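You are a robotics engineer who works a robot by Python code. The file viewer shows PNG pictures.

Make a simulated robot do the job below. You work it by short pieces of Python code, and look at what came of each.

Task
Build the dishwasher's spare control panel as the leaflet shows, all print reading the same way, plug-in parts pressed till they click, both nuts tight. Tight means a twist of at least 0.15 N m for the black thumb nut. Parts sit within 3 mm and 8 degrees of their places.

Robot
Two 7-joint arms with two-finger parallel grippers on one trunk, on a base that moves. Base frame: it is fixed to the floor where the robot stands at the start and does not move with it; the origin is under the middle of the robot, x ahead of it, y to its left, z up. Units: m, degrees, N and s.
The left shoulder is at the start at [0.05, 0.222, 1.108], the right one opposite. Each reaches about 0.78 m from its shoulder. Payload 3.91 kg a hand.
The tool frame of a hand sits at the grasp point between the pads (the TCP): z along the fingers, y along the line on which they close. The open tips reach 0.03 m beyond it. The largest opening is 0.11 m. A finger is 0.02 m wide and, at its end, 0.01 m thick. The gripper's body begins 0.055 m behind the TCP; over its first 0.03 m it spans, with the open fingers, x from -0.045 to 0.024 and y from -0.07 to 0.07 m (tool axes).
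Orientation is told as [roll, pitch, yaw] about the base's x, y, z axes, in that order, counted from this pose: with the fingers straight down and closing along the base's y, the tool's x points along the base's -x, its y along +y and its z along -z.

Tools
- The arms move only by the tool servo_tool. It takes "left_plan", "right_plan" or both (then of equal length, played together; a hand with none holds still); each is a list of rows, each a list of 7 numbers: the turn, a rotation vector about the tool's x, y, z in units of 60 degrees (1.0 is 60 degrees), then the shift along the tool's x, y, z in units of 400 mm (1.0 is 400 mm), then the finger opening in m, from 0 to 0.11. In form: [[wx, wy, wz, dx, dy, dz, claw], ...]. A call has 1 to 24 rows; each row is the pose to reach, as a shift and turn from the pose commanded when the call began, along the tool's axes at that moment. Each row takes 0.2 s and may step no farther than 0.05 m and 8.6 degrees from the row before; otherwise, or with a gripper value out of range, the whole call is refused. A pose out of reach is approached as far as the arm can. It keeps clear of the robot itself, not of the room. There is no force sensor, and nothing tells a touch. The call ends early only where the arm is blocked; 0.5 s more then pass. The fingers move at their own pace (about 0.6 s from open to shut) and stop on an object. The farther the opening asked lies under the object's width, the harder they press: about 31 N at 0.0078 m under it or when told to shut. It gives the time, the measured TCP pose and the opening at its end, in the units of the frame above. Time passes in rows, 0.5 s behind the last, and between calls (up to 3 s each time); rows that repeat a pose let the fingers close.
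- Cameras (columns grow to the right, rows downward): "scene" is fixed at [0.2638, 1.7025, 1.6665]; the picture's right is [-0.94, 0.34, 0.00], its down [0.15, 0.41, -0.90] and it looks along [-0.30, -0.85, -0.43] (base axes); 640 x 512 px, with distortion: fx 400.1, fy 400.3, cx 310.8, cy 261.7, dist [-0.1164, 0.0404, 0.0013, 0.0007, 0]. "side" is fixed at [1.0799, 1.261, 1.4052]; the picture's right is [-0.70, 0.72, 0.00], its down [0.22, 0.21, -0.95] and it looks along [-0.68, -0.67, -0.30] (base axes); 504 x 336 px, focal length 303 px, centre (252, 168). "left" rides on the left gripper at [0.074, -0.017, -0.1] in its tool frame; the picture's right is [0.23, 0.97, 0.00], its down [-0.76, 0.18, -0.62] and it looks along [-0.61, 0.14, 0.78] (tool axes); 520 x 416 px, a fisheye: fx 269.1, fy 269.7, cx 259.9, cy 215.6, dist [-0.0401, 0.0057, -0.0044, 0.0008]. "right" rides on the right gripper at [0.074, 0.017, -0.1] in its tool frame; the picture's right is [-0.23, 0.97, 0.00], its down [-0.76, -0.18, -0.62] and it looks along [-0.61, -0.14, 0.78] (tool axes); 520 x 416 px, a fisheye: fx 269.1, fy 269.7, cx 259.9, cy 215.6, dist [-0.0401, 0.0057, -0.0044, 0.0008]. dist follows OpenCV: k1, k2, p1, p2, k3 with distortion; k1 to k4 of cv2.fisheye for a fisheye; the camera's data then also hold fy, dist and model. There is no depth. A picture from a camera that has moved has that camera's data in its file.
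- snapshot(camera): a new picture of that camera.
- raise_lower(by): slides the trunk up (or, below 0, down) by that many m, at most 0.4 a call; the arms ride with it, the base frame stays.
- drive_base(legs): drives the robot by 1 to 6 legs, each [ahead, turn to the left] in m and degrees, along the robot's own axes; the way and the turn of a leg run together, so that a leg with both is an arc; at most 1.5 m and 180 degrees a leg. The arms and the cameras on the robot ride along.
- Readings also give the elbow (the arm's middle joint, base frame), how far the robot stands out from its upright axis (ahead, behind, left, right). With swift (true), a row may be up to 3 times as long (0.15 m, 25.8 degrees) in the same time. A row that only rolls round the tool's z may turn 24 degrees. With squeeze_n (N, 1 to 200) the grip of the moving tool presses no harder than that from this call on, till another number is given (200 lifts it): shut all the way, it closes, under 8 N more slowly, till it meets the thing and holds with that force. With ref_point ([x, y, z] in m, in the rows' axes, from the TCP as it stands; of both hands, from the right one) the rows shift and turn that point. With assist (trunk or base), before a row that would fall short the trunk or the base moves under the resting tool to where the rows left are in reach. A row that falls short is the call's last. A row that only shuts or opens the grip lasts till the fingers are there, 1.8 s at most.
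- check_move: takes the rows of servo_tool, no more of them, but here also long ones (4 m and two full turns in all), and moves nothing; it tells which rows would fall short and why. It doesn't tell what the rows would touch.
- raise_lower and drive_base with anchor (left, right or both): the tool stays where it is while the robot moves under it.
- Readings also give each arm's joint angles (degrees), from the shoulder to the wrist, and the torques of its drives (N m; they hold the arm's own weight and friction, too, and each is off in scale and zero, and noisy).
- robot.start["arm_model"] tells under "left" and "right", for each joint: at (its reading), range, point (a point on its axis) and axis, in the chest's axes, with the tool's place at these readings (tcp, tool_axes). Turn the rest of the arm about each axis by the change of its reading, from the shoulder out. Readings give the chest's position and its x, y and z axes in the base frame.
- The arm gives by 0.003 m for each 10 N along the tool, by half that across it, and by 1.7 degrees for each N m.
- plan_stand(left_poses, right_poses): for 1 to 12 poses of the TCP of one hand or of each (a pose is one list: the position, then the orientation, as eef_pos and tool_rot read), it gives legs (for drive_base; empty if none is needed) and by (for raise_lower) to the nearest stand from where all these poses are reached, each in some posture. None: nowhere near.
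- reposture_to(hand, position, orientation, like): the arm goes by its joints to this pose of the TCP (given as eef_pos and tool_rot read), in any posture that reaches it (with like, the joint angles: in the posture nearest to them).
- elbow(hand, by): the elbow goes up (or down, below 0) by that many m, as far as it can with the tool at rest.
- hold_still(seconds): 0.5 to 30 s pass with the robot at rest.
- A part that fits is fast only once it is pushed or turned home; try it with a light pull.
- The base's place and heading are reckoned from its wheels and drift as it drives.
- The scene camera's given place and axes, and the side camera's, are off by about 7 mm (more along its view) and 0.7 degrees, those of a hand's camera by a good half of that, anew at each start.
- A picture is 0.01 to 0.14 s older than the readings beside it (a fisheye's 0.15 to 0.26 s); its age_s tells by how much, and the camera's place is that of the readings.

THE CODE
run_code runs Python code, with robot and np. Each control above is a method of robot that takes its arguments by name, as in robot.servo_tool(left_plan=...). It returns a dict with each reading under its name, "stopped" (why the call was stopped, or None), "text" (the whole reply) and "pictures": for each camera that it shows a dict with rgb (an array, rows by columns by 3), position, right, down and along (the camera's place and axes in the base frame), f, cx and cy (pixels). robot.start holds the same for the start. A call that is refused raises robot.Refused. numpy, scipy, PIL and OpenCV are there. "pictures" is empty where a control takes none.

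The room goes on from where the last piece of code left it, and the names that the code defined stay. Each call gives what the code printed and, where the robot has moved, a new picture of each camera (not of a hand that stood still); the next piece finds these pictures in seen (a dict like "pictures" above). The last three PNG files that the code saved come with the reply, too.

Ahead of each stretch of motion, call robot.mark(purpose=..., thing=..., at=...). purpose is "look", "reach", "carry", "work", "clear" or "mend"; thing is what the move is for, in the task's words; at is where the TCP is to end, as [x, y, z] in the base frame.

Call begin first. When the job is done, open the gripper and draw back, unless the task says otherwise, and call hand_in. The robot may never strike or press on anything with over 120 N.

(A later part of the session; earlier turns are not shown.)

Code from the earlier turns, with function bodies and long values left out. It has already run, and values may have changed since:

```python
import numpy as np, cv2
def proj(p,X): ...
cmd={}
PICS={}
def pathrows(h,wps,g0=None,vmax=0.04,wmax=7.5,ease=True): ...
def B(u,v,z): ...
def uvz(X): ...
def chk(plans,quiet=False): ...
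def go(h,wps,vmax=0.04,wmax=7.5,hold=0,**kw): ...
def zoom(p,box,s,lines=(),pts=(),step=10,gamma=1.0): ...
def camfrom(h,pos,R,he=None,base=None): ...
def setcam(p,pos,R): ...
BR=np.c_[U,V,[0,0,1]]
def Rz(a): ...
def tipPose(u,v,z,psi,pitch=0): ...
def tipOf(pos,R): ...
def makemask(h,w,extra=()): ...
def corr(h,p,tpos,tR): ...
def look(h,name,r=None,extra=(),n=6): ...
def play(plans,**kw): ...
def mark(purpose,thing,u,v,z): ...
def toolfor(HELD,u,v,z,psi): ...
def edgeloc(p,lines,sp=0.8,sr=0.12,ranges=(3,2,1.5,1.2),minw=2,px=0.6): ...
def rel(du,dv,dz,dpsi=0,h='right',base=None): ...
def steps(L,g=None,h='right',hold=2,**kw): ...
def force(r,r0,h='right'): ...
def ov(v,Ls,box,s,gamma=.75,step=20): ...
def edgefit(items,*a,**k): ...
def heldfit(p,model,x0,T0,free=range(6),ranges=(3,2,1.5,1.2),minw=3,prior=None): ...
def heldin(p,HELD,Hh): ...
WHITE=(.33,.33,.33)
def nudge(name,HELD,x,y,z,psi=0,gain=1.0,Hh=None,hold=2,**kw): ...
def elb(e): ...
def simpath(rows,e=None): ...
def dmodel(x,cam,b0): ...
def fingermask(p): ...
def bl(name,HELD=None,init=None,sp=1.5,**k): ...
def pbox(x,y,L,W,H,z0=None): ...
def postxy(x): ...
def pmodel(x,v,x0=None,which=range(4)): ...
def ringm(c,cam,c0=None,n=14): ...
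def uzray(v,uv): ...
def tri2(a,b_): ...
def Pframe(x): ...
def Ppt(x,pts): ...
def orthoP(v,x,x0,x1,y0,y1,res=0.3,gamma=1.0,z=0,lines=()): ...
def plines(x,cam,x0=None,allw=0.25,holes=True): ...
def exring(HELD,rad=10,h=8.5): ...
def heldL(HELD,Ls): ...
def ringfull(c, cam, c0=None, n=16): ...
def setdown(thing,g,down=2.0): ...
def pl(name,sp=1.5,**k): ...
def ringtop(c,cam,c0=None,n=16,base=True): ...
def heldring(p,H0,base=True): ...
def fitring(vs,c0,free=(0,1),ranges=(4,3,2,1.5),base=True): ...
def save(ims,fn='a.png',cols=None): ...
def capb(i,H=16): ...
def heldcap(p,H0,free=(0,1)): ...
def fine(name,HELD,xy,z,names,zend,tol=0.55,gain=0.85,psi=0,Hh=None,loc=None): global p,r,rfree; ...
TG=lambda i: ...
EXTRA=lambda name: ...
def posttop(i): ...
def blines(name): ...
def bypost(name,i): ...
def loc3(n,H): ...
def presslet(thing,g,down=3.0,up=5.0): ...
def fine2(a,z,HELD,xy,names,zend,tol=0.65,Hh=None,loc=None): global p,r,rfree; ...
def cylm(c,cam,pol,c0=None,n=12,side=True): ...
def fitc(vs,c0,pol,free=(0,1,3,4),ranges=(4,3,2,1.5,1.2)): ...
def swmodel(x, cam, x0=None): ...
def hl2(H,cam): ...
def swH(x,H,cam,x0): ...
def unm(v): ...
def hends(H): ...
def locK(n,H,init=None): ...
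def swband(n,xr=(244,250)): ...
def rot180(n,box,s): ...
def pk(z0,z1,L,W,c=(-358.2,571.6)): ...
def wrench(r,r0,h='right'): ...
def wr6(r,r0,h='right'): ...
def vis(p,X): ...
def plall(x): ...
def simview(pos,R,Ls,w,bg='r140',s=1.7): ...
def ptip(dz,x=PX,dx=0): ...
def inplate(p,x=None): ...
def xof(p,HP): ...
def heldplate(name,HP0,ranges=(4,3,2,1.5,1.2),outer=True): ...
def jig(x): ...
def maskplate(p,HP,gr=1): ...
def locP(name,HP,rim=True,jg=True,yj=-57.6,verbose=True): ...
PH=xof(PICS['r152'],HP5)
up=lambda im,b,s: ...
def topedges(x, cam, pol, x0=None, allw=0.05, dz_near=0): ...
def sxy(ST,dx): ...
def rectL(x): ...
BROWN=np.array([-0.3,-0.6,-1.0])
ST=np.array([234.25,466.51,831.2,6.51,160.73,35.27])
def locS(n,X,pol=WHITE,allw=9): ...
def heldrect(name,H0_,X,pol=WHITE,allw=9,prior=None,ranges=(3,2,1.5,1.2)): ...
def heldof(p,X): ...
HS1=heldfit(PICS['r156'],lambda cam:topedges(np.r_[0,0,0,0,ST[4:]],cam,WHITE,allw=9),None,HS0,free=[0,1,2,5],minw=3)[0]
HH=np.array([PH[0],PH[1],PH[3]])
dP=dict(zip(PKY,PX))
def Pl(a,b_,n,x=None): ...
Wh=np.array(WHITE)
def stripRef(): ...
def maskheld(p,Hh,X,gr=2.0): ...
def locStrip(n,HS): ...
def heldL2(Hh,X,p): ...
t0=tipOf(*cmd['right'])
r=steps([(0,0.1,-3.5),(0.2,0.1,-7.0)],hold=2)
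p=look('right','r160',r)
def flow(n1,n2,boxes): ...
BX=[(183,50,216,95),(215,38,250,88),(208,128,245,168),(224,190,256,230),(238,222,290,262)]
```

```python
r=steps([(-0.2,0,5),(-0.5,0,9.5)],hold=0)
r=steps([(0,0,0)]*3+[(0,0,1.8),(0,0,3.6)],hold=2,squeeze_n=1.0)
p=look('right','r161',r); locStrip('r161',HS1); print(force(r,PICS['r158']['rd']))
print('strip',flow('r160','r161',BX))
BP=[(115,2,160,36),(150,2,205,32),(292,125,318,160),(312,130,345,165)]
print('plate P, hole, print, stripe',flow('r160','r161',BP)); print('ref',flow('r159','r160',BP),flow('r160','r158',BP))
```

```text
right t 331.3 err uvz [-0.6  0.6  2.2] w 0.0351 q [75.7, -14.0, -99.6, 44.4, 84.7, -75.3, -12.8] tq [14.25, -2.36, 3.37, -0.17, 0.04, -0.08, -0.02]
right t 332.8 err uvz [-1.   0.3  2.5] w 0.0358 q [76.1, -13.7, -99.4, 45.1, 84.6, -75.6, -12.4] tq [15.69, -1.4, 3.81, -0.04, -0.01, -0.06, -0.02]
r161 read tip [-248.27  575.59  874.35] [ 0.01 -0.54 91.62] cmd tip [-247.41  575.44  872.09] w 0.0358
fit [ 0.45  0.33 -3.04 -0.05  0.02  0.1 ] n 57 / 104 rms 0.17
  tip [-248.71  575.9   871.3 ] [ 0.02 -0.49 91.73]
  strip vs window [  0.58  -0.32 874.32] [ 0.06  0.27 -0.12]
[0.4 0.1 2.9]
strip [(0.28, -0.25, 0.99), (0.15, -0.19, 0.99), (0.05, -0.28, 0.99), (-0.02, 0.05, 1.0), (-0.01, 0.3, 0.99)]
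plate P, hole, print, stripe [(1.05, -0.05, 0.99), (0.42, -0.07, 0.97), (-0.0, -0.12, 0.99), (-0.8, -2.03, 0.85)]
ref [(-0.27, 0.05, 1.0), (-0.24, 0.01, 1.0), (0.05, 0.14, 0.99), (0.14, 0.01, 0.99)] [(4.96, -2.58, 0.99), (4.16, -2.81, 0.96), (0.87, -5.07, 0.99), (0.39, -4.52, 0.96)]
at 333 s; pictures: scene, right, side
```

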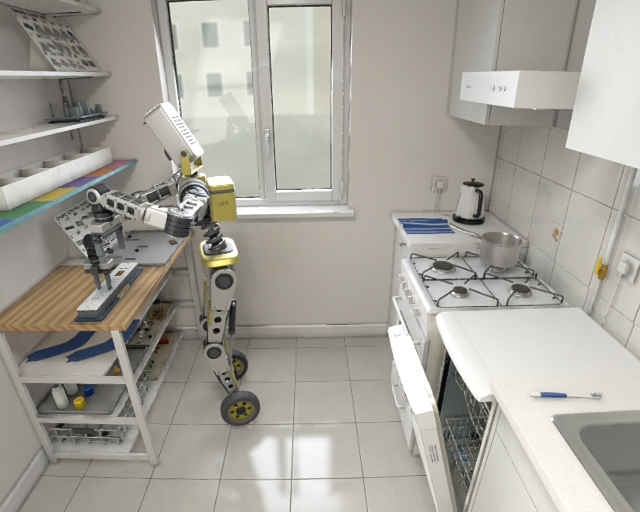

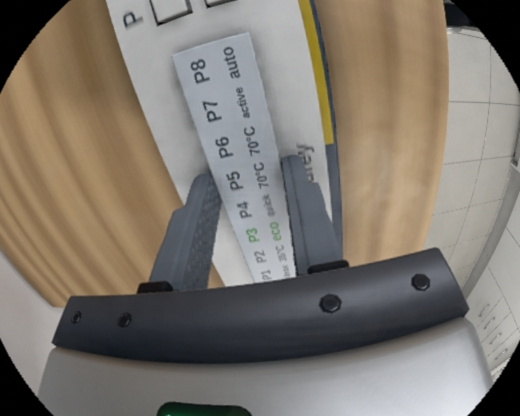

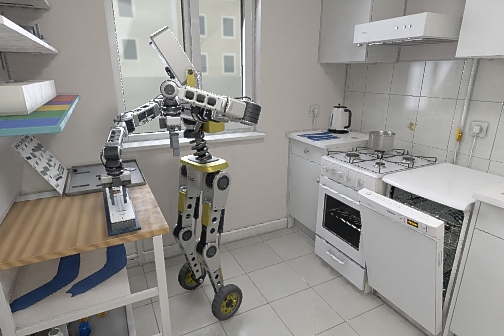

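```python
t0=tipOf(*cmd['right'])
steps([(0,0,-2.3),(0,0,-4.6)],hold=1)
mark('clear','print strip',t0[0],t0[1],895)
r=steps([(0,0,0.5)],g=0.042,hold=1,squeeze_n=200)
p=look('right','r162',r); locStrip('r162',HS1); print(flow('r160','r162',BX),flow('r160','r162',BP))
PN=np.array([384.05,487.7,831.6,32.55,65.8,40.0])
t0=tipOf(*cmd['right'])
wps=[(*tipPose(t0[0],t0[1],893,92),0.043),(*tipPose(-190,570,912,94),0.044),(*tipPose(60,540,912,105),0.045),(*tipPose(330,495,890,120),0.047),(*tipPose(PN[0]-4,PN[1]-0.5,866,122.5),0.047),(*tipPose(PN[0]-1,PN[1]-0.5,846,122.55),0.047)]
rows=pathrows('right',wps,vmax=0.042); print(len(rows),chk({'right':rows}))
for (q,err,el,wr),rw_ in list(zip(simpath(rows),rows))[-5:]: print(tipOf(*rw_[:2]).round(0),q.round(0),np.round(err,3),el.round(0),wr.round(0))
```

```text
right t 333.8 err uvz [-0.1  0.1  3.1] w 0.0362 q [75.6, -13.8, -99.5, 44.6, 84.4, -75.3, -12.7] tq [13.39, -1.87, 2.63, -0.16, -0.09, 0.08, 0.04]
right t 334.6 err uvz [-0.3  0.3  2.7] w 0.042 q [75.6, -13.9, -99.5, 44.5, 84.4, -75.3, -12.8] tq [13.67, -1.93, 2.84, 0.13, -0.09, 0.07, 0.05]
r162 read tip [-247.24  575.55  870.73] [ 0.   -0.55 91.69] cmd tip [-247.41  575.44  867.99] w 0.042
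fit [ 0.43  0.08 -0.23  0.01 -0.   -0.  ] n 54 / 104 rms 0.12
  tip [-247.47  575.93  870.5 ] [-0.   -0.56 91.69]
  strip vs window [  1.82  -0.33 873.52] [ 0.08  0.34 -0.16]
[(-0.21, -0.11, 0.99), (-0.16, -0.16, 0.99), (-0.11, 0.0, 0.99), (-0.0, 0.04, 1.0), (0.04, 0.02, 1.0)] [(-0.28, -0.1, 0.99), (-0.15, 0.33, 0.97), (-0.08, -0.02, 0.99), (0.01, 0.65, 0.97)]
18 True
[266. 506. 895.] [  83.   96. -113.  133.   69.  -68.  -57.] 0.003 [ 484.  355. 1227.] [ 266.  506. 1113.]
[305. 499. 892.] [  82.  103. -113.  131.   70.  -66.  -69.] 0.003 [ 492.  316. 1233.] [ 306.  499. 1110.]
[344. 493. 883.] [  80.  109. -113.  127.   72.  -63.  -80.] 0.002 [ 495.  289. 1239.] [ 344.  493. 1101.]
[380. 487. 866.] [  79.  111. -116.  122.   73.  -58.  -89.] 0.002 [ 496.  275. 1242.] [ 380.  487. 1084.]
[383. 487. 846.] [  79.  109. -119.  119.   71.  -54.  -89.] 0.001 [ 495.  287. 1240.] [ 383.  487. 1064.]
at 335 s; pictures: scene, right, side
```

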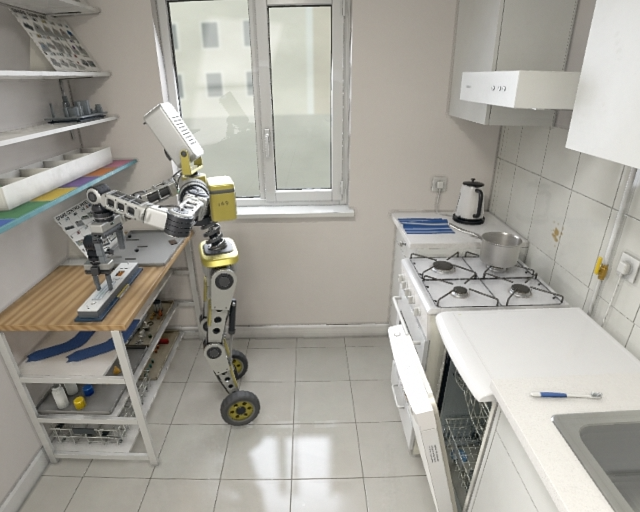

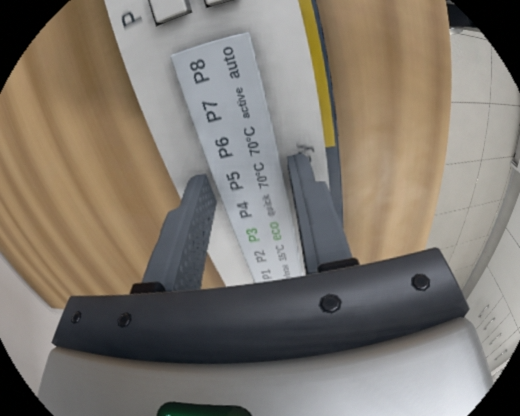

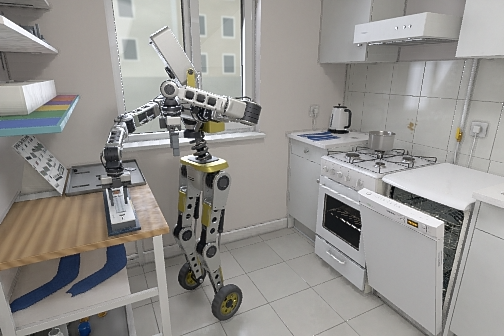

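```python
play({'right':rows[:2]})
mark('reach','window pane',PN[0],PN[1],830)
r=play({'right':rows[2:]+[rows[-1]]*2})
p=look('right','r163',r)
save([ov('r163',rectL(PN),(140,70,340,260),7,step=20,gamma=.6)],'a.png')
```

```text
right t 335.6 err uvz [ 0.4 -0.   1.1] w 0.0459 q [79.9, -3.5, -97.7, 63.0, 84.1, -79.0, -6.6] tq [14.44, -0.24, 4.64, -0.27, 0.0, -0.08, -0.03]
right t 339.3 err uvz [ 1.6 -1.4  1.4] w 0.0464 q [81.7, 109.9, -121.0, 119.0, 71.8, -55.4, -89.7] tq [1.01, 1.93, 4.11, 0.91, -0.15, -0.07, 0.04]
r163 read tip [385.23 486.55 846.86] [  0.12  -0.17 122.38] cmd tip [383.05 487.2  846.  ] w 0.0464
at 339 s; pictures: scene, right, side, a.png
```

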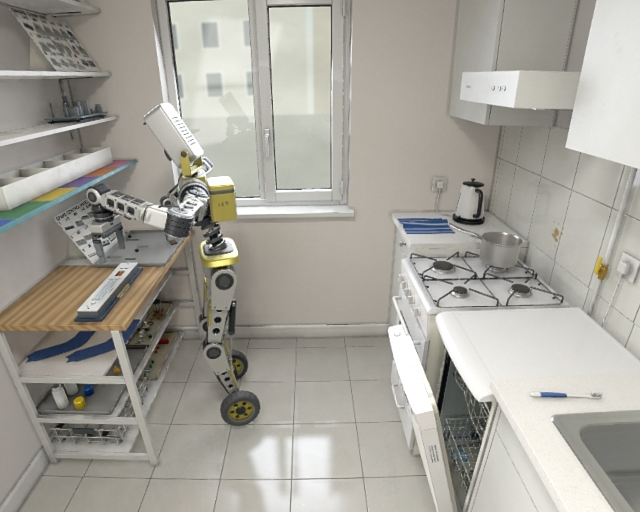

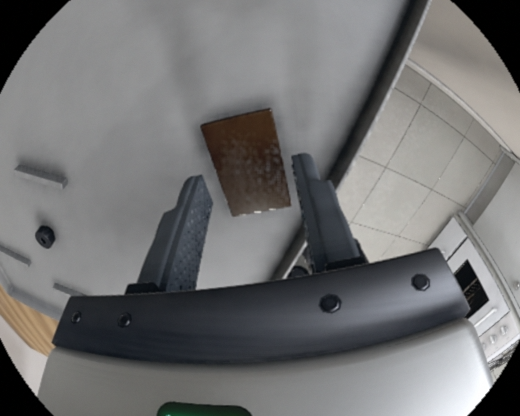

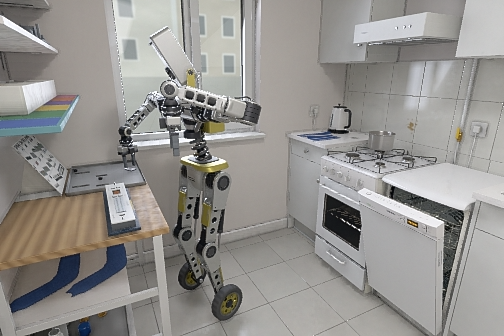

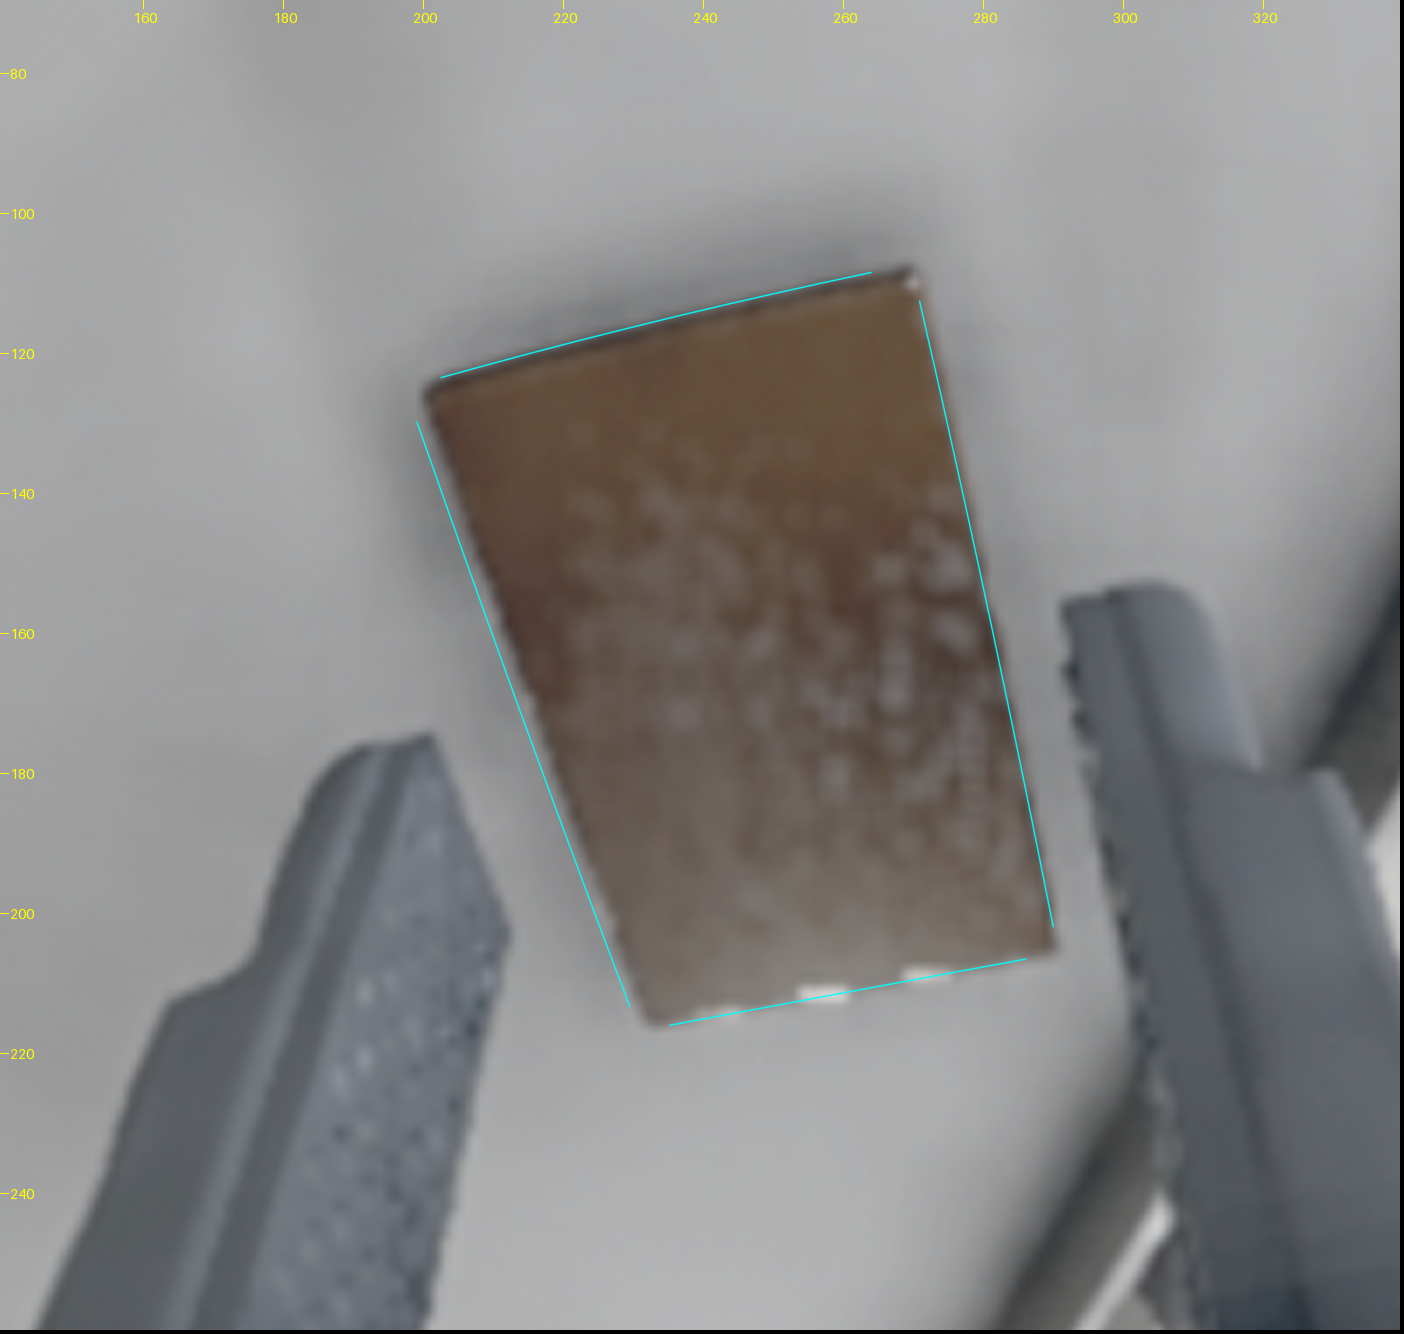

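```python
def sil(x,cam,pol,x0=None,th=2.4):
    x0=x if x0 is None else x0; c=(uvz(cam)*1e3-x0[:3])@Rz(x0[3]); out=[]
    for a,b_,nrm in(((1,-1),(1,1),(1,0)),((1,1),(-1,1),(0,1)),((-1,1),(-1,-1),(-1,0)),((-1,-1),(1,-1),(0,-1))):
        nrm=np.array(nrm); dist=c[:2]@nrm-abs(nrm@[x0[4]/2,x0[5]/2])
        A=np.array(a)*[x[4]/2,x[5]/2]; B_=np.array(b_)*[x[4]/2,x[5]/2]; ln=np.linalg.norm((np.array(a)-b_)*[x0[4]/2,x0[5]/2]); t=min(.25,3/ln)
        s=np.linspace(t,1-t,max(5,int(ln/2.5)))[:,None]; P_=np.c_[A+s*(B_-A),np.full(len(s),-th if dist>0 else 0)]
        out.append((((P_@Rz(x[3]).T+x[:3])/1e3)@BR.T,-np.array(pol,float)))
    return out
for z in (829,830,831,832):
    x0=PN.copy(); x0[2]=z
    x=edgefit([(p,lambda x:sil(x,p['position'],BROWN,PN))],x0,[0,1,3,4,5],ranges=(3,2,1.5),minw=3)
x=edgefit([(PICS[n],(lambda x,n=n:sil(x,PICS[n]['position'],BROWN,PN))) for n in ('r163','r141','r142','r143','r144','r5')],PN,range(6),ranges=(3,2,1.5),minw=3)
```

```text
fit [382.7  486.55 829.    32.39  66.82  40.55] n 82 / 84 rms 0.2
fit [383.23 486.7  830.    32.39  66.33  40.26] n 82 / 84 rms 0.2
fit [383.75 486.85 831.    32.39  65.85  39.97] n 82 / 84 rms 0.2
fit [384.28 487.   832.    32.39  65.37  39.68] n 82 / 84 rms 0.2
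fit [384.29 487.64 832.67  32.55  65.1   40.46] n 287 / 504 rms 0.31
at 339 s; pictures: none, as the robot has not moved
```

```python
PN=np.array([383.96,486.91,831.4,32.39,65.66,39.85])
def locN(n):
    p=PICS[n]; edgeloc(p,sil(PN,p['position'],BROWN),sp=2,minw=3,ranges=(4,3,2,1.5,1.2))
    print('  tip in part',((tipOf(*p['pose'])-PN[:3])@Rz(PN[3])).round(2))
pos,R=corr('right',p,*tipPose(PN[0]+0.8,PN[1],829.2,122.39))
r=go('right',[(pos,R,0.046)],vmax=0.01,hold=2)
p=look('right','r164',r); locN('r164')
```

```text
right t 340.4 err uvz [-1.9 -0.2  2.6] w 0.0464 q [80.9, 107.1, -123.9, 117.6, 69.7, -51.5, -87.1] tq [1.7, 2.06, 3.73, 0.89, -0.05, -0.03, -0.02]
r164 read tip [381.06 487.63 830.96] [ -0.22   0.08 122.53] cmd tip [382.58 487.56 828.34] w 0.0464
fit [-0.54 -0.09 -1.05 -0.01 -0.   -0.02] n 61 / 82 rms 0.2
  tip [381.33 487.16 829.91] [ -0.22   0.1  122.5 ]
  tip in part [-2.09  1.62 -1.49]
at 340 s; pictures: scene, right, side
```

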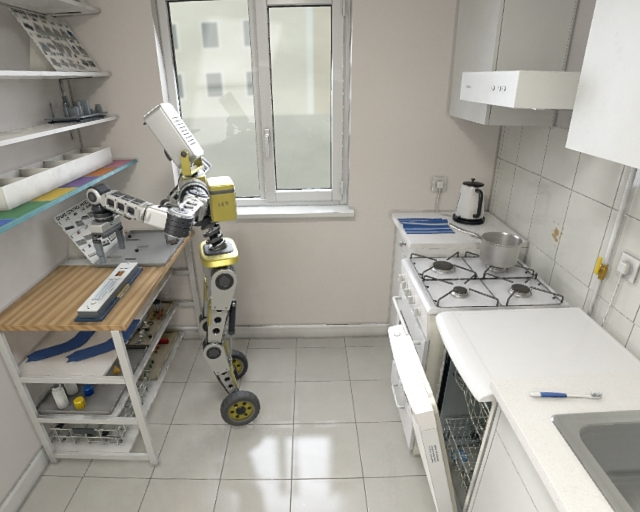

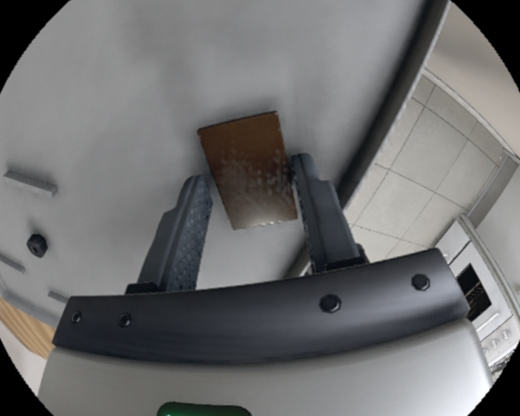

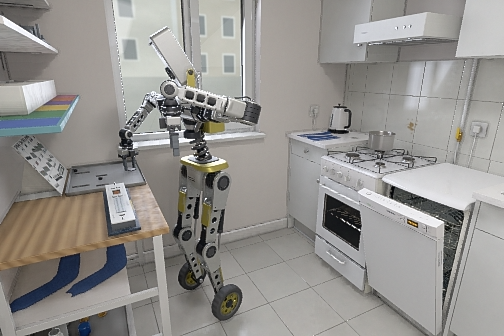

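```python
pos,R=rel(2.2,-0.2,-0.7)
r=play({'right':[(pos,R,0.046),(pos,R,0.046),(pos,R,0.0),(pos,R,0.0)]})
p=look('right','r165',r); locN('r165')
save([ov('r165',sil(PN,p['position'],BROWN),(170,90,330,240),8,step=20,gamma=.6)],'a.png')
```

```text
right t 341.7 err uvz [-0.1 -0.2  2.1] w 0.0387 q [80.7, 107.3, -123.9, 117.3, 69.9, -51.1, -87.6] tq [1.86, 1.55, 3.54, 0.71, -0.06, 0.03, -0.01]
r165 read tip [384.62 486.81 830.16] [ -0.23   0.12 122.44] cmd tip [384.78 487.36 827.64] w 0.0387
fit [-0.04  1.   -1.31 -0.02 -0.   -0.07] n 44 / 82 rms 0.26
  tip [383.7  486.44 828.85] [ -0.22   0.14 122.37]
  tip in part [-0.47 -0.26 -2.55]
at 342 s; pictures: scene, right, side, a.png
```

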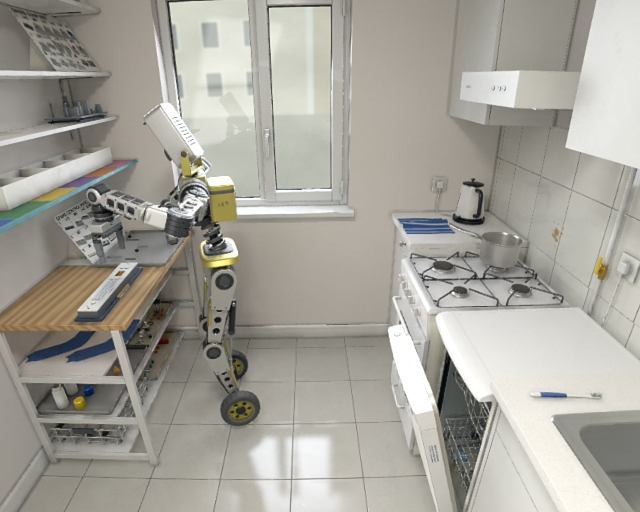

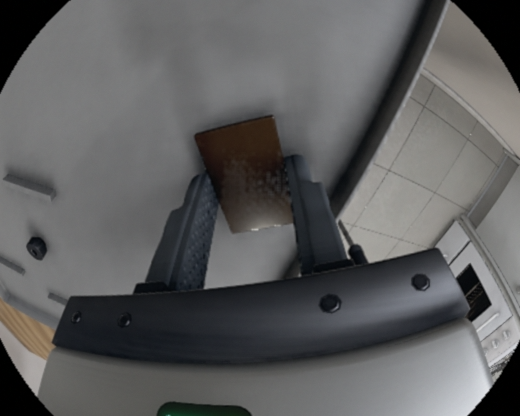

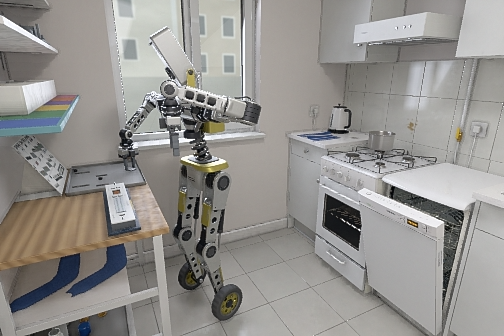

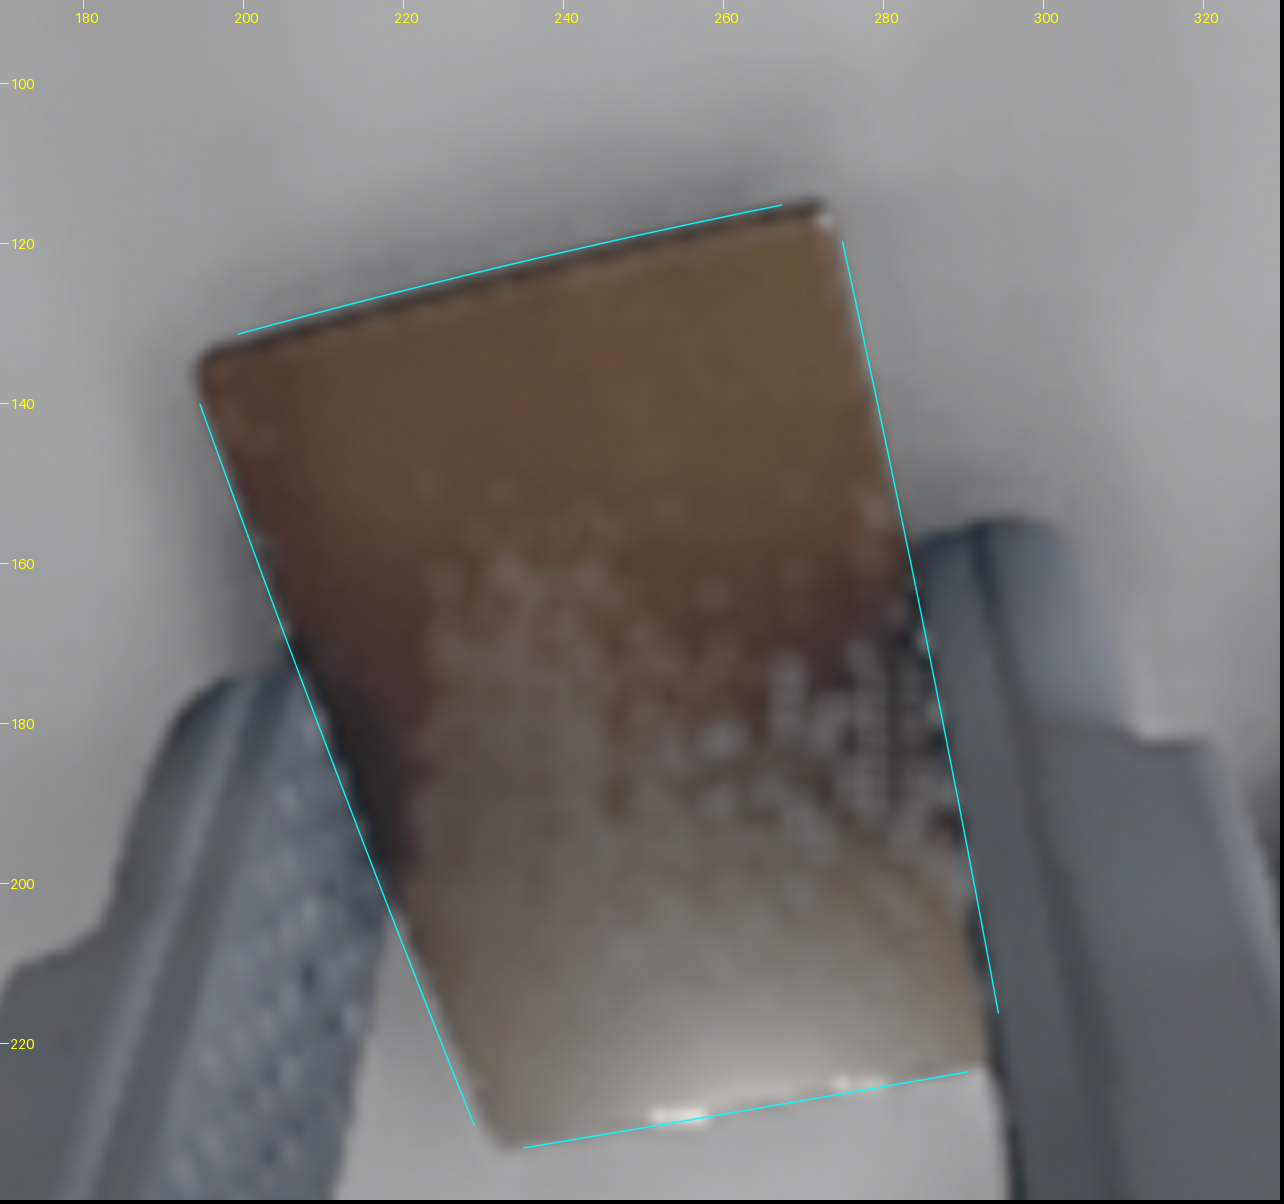

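```python
HN0=heldof(p,PN); print((HN0[0]*1e3).round(2))
XW=(74.55+134.24)/2
cN=uvz(Ppt(PH,(XW,0,0))[0])*1e3
mark('carry','window pane',cN[0],cN[1],871)
pe,Re=toolfor(HN0,cN[0]+1.5,cN[1]-1.0,879,PH[3]); print(tipOf(pe,Re))
t0=tipOf(*cmd['right'])
wps=[(*tipPose(t0[0]-1,t0[1],t0[2]+18,122.4),0.0),(*tipPose(330,500,885,118),0.0),(*tipPose(80,560,905,98),0.0),(pe+B(.045,0,.024),Re,0.0),(pe+B(0.004,0,.012),Re,0.0),(pe,Re,0.0)]
rows=pathrows('right',wps,vmax=0.03); rows+=[rows[-1]]*3
print(len(rows),chk({'right':rows}))
r=play({'right':rows})
p=look('right','r166',r)
save([ov('r166',plall(PH),(60,0,460,300),4.2,step=20)],'a.png')
```

```text
[ 0.48 -0.27 25.47]
[-89.699  580.3414 876.4495]
22 True
right t 346.2 err uvz [0.5 0.6 0. ] w 0.0387 q [80.7, 19.6, -104.0, 89.5, 80.9, -73.1, -1.3] tq [14.09, -0.65, 5.16, 0.05, -0.01, -0.02, 0.01]
r166 read tip [-89.73 580.68 877.53] [-0.14  0.11 92.26] cmd tip [-89.7  580.34 876.45] w 0.0387
at 346 s; pictures: scene, right, side, a.png
```

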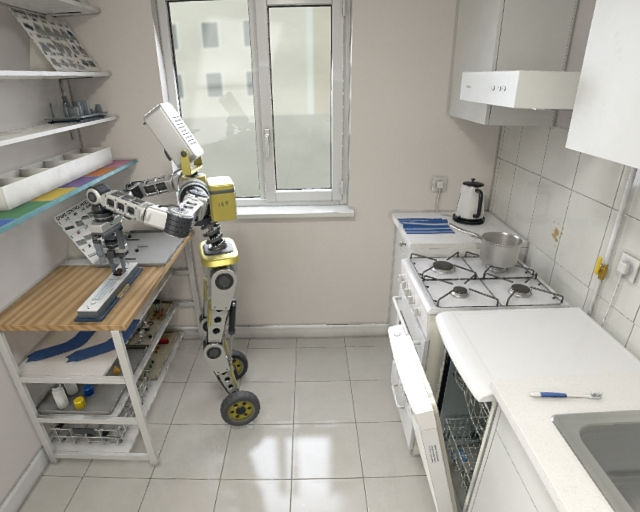

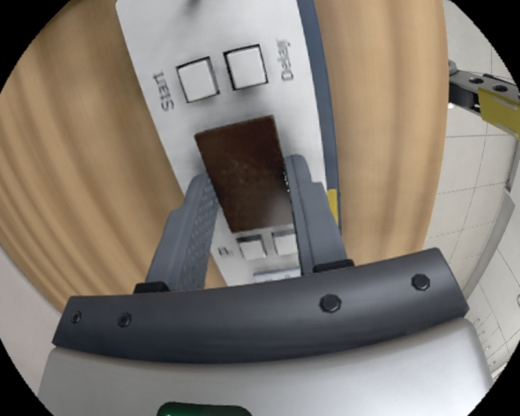

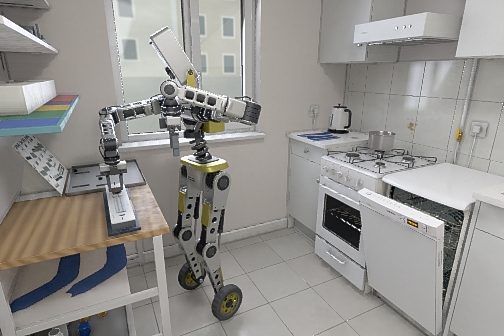

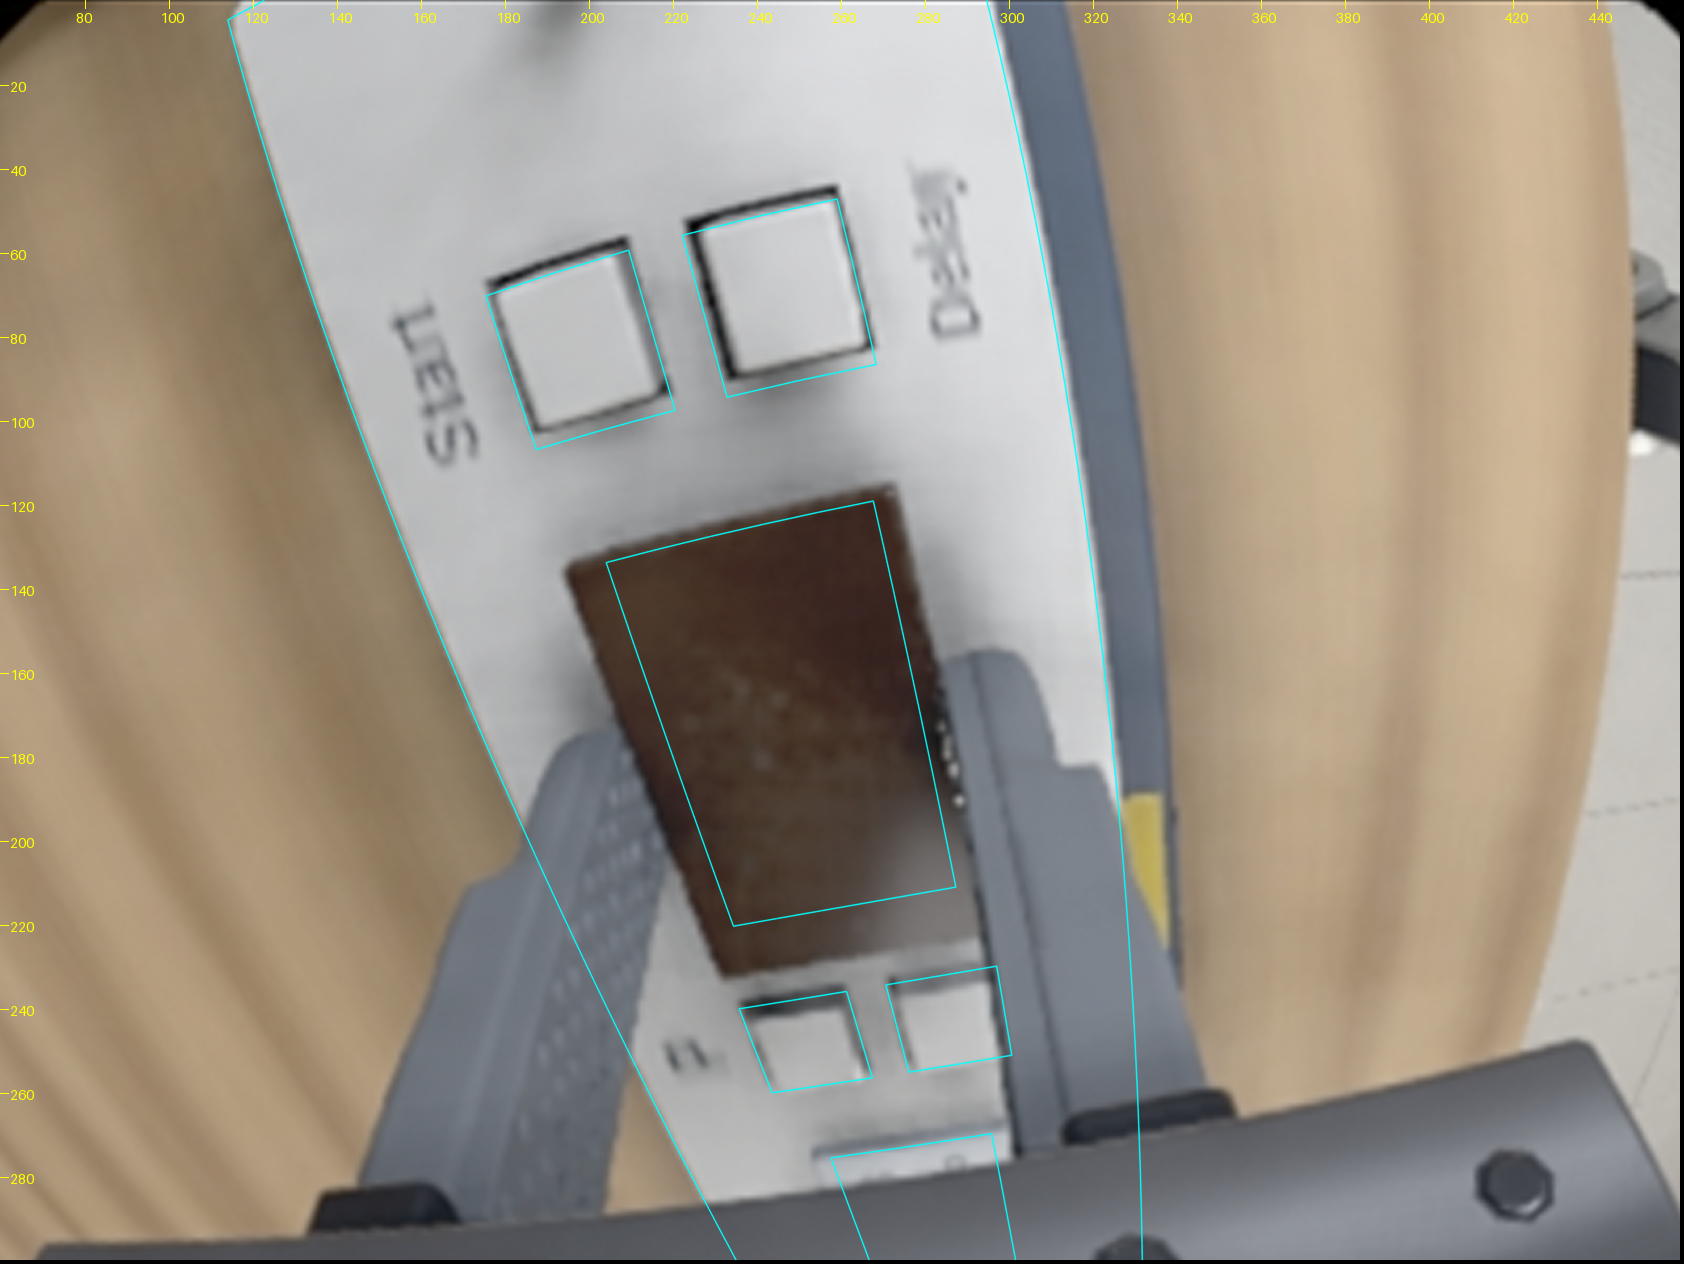

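```python
def paneRef():
    W2=dP['W']/2
    L=[(Pl((212,W2),(0,W2),45),-Wh),(Pl((60,-W2),(212,-W2),36),-Wh)]
    for q in('q1','q2'):
        xr=dP[q]+dP['qL']/2
        for s in(1,-1): L+=[(Pl((xr,s*dP['qy']-6.5),(xr,s*dP['qy']+6.5),9 if q=='q2' else 5),Wh)]
    return L
def heldpane(n,H0_):
    p=PICS[n]; q=p|{'mask':makemask('right',p['w'])}
    return heldfit(q,lambda cam:sil(np.r_[0,0,0,0,PN[4:]],cam,BROWN),None,H0_,free=[0,1,2,5],minw=3,ranges=(2,1.5,1.2))[0]
def locPane(n,HN,rg=(4,3,2,1.5,1.2)):
    p=PICS[n]; maskheld(p,HN,PN,gr=1.0); edgeloc(p,paneRef(),sp=2,minw=3,ranges=rg)
    o,e=heldin(p,HN,HH); print('  pane vs window',(o-[XW,0,0]).round(2),e.round(2)); return o,e
HN1=heldpane('r166',HN0); locPane('r166',HN1)
t=camfrom('right',np.zeros(3),np.eye(3),base=p)
save([zoom('r166',(140,30,340,270),6,[proj(t,L[0]@BR@HN1[1].T+HN1[0]) for L in sil(np.r_[0,0,0,0,PN[4:]],B(.074,-.017,.125),BROWN)]+[proj(p,L[0]) for L in paneRef()],step=20)],'a.png')
```

```text
fit [-0.26  0.03 -0.66  0.    0.    0.28] n 50 / 82 rms 0.16
fit [ 0.97  1.78 -0.08 -0.01 -0.    0.05] n 74 / 109 rms 0.11
  tip [-91.73 580.99 877.45] [-0.14  0.11 92.31]
  pane vs window [ -0.81  -0.3  879.34] [-0.08  0.03  0.56]
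at 346 s; pictures: a.png
```

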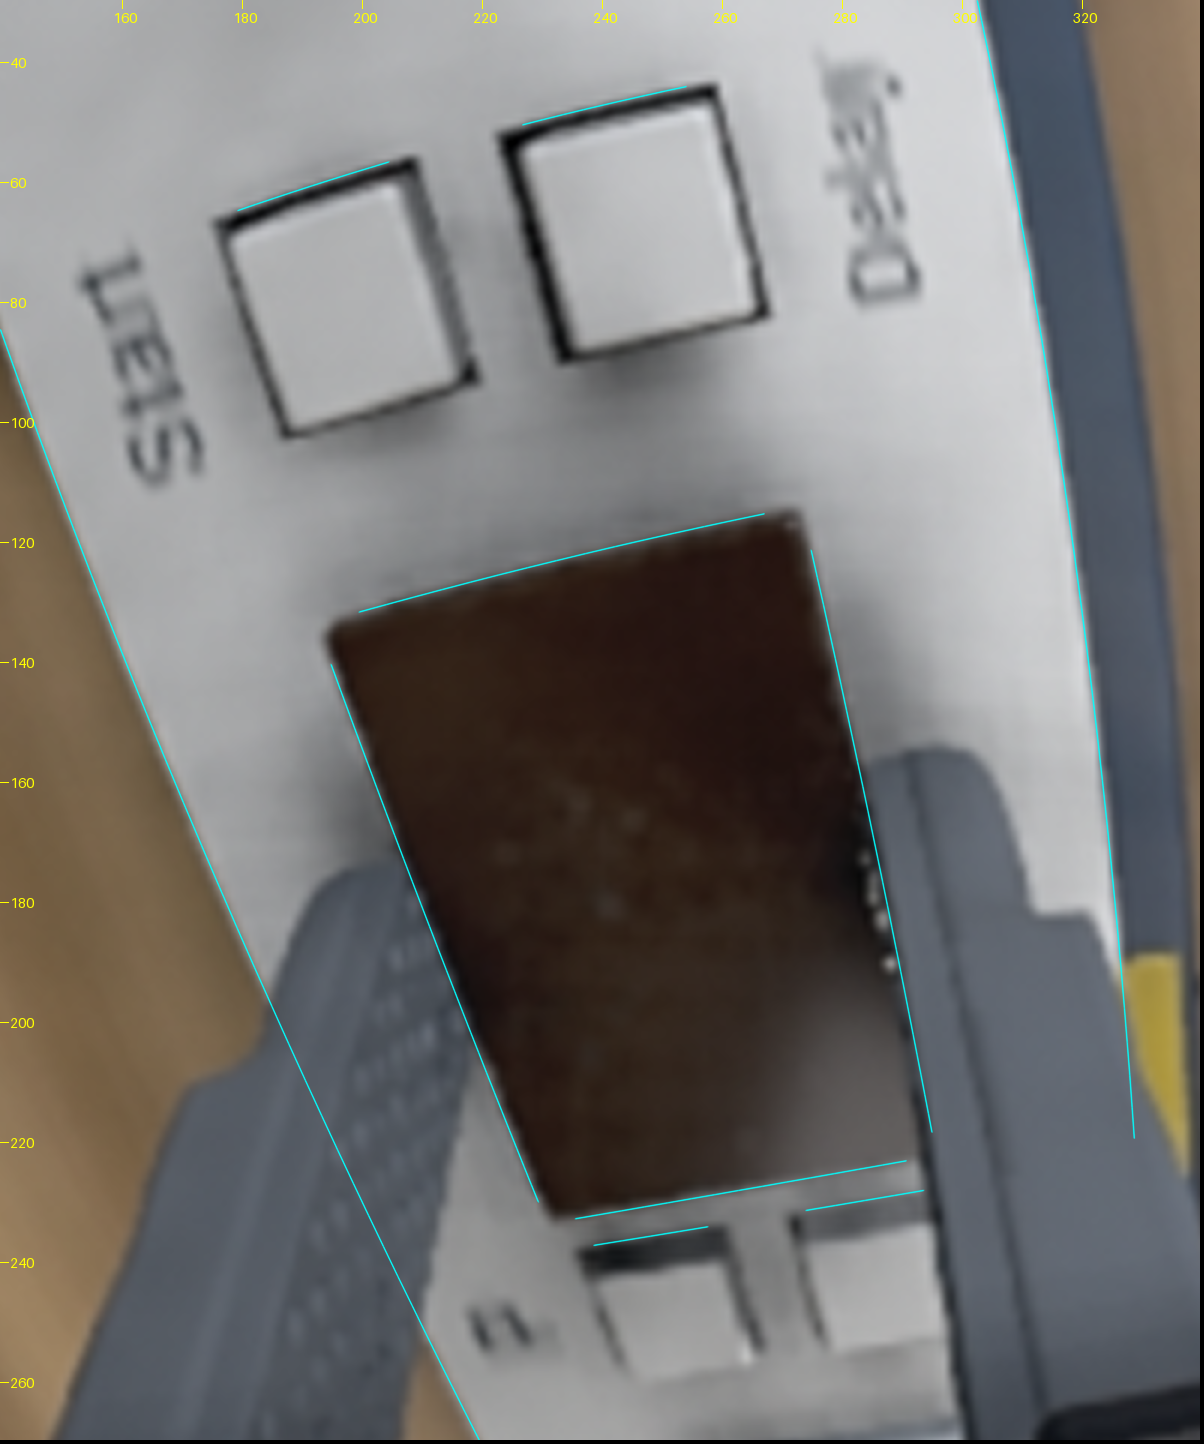

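```python
r=steps([(0.7,0.1,-1.7,-0.3),(0.7,0.1,-3.4,-0.3)],hold=2)
p=look('right','r167',r); setcam(p,p['read'][0]+B(-0.0018,0.0003,0),p['read'][1]); locPane('r167',HN1);
```

```text
right t 347.1 err uvz [ 0.4 -0.1  0.4] w 0.0387 q [80.3, 19.6, -104.1, 89.3, 80.6, -72.8, -0.9] tq [13.9, 0.1, 5.09, 0.3, -0.04, 0.05, -0.02]
r167 read tip [-88.8  580.75 874.09] [-0.12  0.16 91.78] cmd tip [-89.   580.44 873.05] w 0.0387
fit [ 1.33  2.32  0.59  0.02 -0.    0.05] n 73 / 109 rms 0.11
  tip [-91.45 581.21 874.68] [-0.12  0.14 91.82]
  pane vs window [ -0.51  -0.09 876.57] [-0.1  -0.    0.07]
at 347 s; pictures: scene, right, side
```

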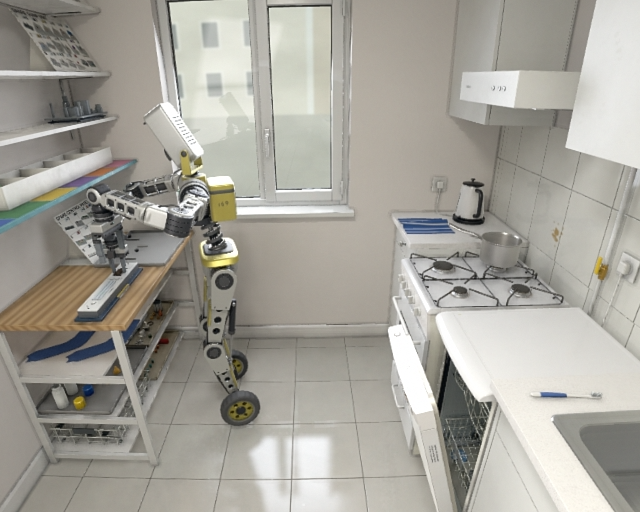

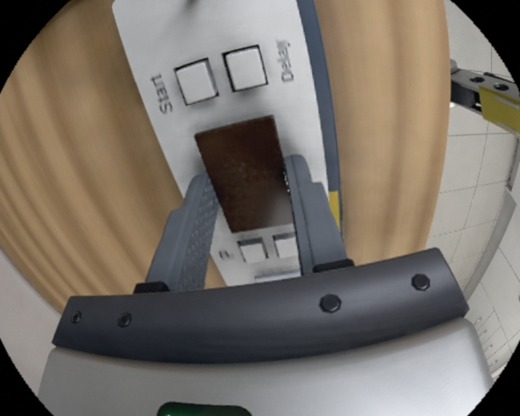

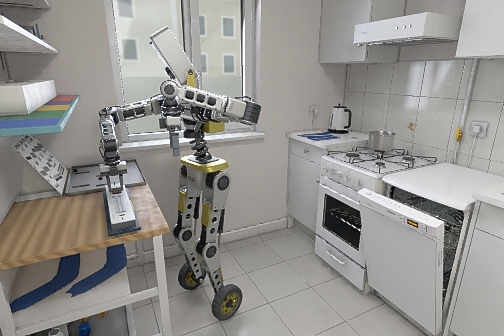

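```python
r=steps([(0.4,0,-1.5),(0.4,0,-3.8),(0.4,0,-6.2)],hold=2)
p=look('right','r168',r); setcam(p,p['read'][0]+B(-0.0022,0.0003,0),p['read'][1]); locPane('r168',HN1); print(force(r,PICS['r167']['rd'])); HN2=heldpane('r168',HN1)
```

```text
right t 348.2 err uvz [-0.1 -0.2  3.4] w 0.0387 q [79.9, 19.4, -104.2, 88.8, 80.2, -72.5, -1.0] tq [12.6, -0.33, 4.12, -0.07, -0.09, 0.22, -0.01]
r168 read tip [-88.78 580.87 870.95] [-0.19  0.19 91.76] cmd tip [-88.6  580.44 866.85] w 0.0387
fit [ 1.45  2.07 -0.42  0.02 -0.    0.06] n 73 / 109 rms 0.13
  tip [-91.24 581.53 870.53] [-0.18  0.17 91.81]
  pane vs window [ -0.29   0.22 872.42] [-0.04 -0.03  0.06]
[-1.1  0.3 -4.1]
fit [ 0.11 -0.12  0.29  0.    0.    0.07] n 50 / 82 rms 0.12
at 348 s; pictures: scene, right, side
```

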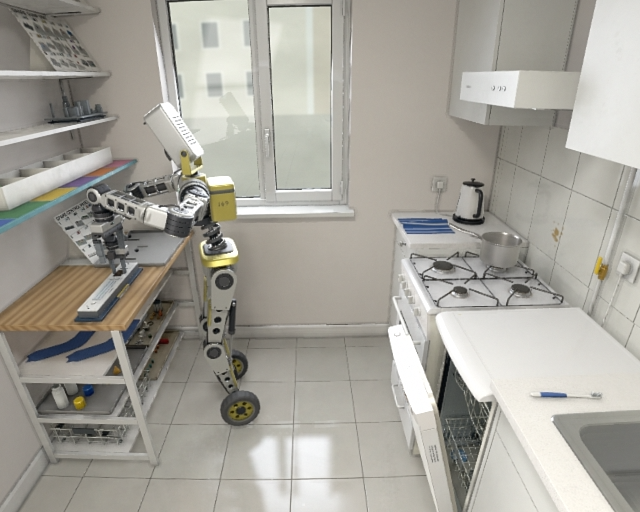

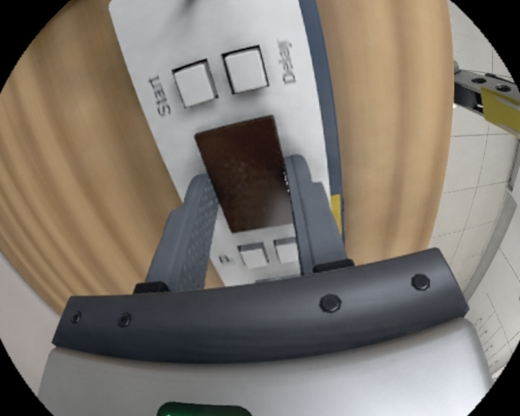

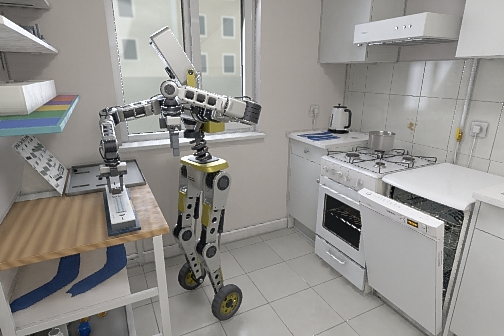

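```python
t0=tipOf(*cmd['right']); mark('work','window pane',t0[0],t0[1],870)
r=steps([(0,0,-3.3),(0.1,0,-6.6)],hold=2)
p=look('right','r169',r); setcam(p,p['read'][0]+B(-0.0022,0.0003,0),p['read'][1]); locPane('r169',HN1); print(force(r,PICS['r167']['rd']))
r=steps([(0,0,4.8),(-0.1,0,9.3)],hold=0)
r=steps([(0,0,0)]*3+[(0,0,1.6),(0,0,3.2)],hold=2,squeeze_n=1.0)
p=look('right','r170',r); setcam(p,p['read'][0]+B(-0.0022,0.0003,0),p['read'][1]); locPane('r170',HN1); print(force(r,PICS['r167']['rd'])); HN3=heldpane('r170',HN1)
BQ=[(145,68,180,120),(272,35,305,90),(210,242,240,272),(322,185,348,215)]
print('Start, Delay, P, stripe',flow('r169','r170',BQ),'\nfree lift of 4 mm would give',flow('r169','r167',BQ))
```

```text
right t 349.1 err uvz [-0.2 -0.2 10. ] w 0.0387 q [79.7, 19.3, -104.1, 88.5, 80.2, -72.6, -1.2] tq [8.61, -0.34, 1.6, -0.7, -0.43, 0.96, 0.03]
r169 read tip [-88.79 580.87 870.95] [-0.19  0.19 91.76] cmd tip [-88.5  580.44 860.25] w 0.0387
fit [ 1.47  2.07 -0.43  0.04 -0.    0.05] n 73 / 109 rms 0.12
  tip [-91.25 581.54 870.52] [-0.18  0.16 91.81]
  pane vs window [ -0.3    0.23 872.4 ] [-0.04 -0.02  0.06]
[ -4.7   2.1 -16.8]
right t 350.0 err uvz [-1.5  0.1  2.1] w 0.0387 q [79.8, 19.3, -104.0, 88.8, 80.2, -72.8, -0.9] tq [14.8, -0.68, 5.43, 0.43, -0.04, -0.03, 0.03]
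right t 351.5 err uvz [-0.1 -0.2  0.9] w 0.0398 q [80.2, 19.6, -103.8, 89.6, 80.1, -73.2, -0.5] tq [13.97, -0.89, 5.43, 0.91, 0.48, -0.03, 0.01]
r170 read tip [-89.05 580.01 874.33] [-0.36  0.34 91.76] cmd tip [-88.6  580.44 872.75] w 0.0398
fit [ 2.15  1.43 -4.12  0.15 -0.03 -0.03] n 72 / 109 rms 0.24
  tip [-91.2  581.53 870.21] [-0.34  0.19 91.73]
  pane vs window [ -0.26   0.21 872.1 ] [ 0.12 -0.05 -0.02]
[ 0.3 -2.6  2.2]
fit [-0.1   0.01 -0.22  0.    0.   -0.03] n 50 / 82 rms 0.15
Start, Delay, P, stripe [(-0.23, 0.13, 0.98), (0.15, 0.26, 0.98), (-0.24, -0.92, 0.99), (-0.87, -3.06, 0.71)] 
free lift of 4 mm would give [(2.07, -2.07, 0.97), (-1.59, -1.13, 0.94), (0.02, -4.62, 0.98), (-1.85, -3.59, 0.92)]
at 352 s; pictures: scene, right, side
```

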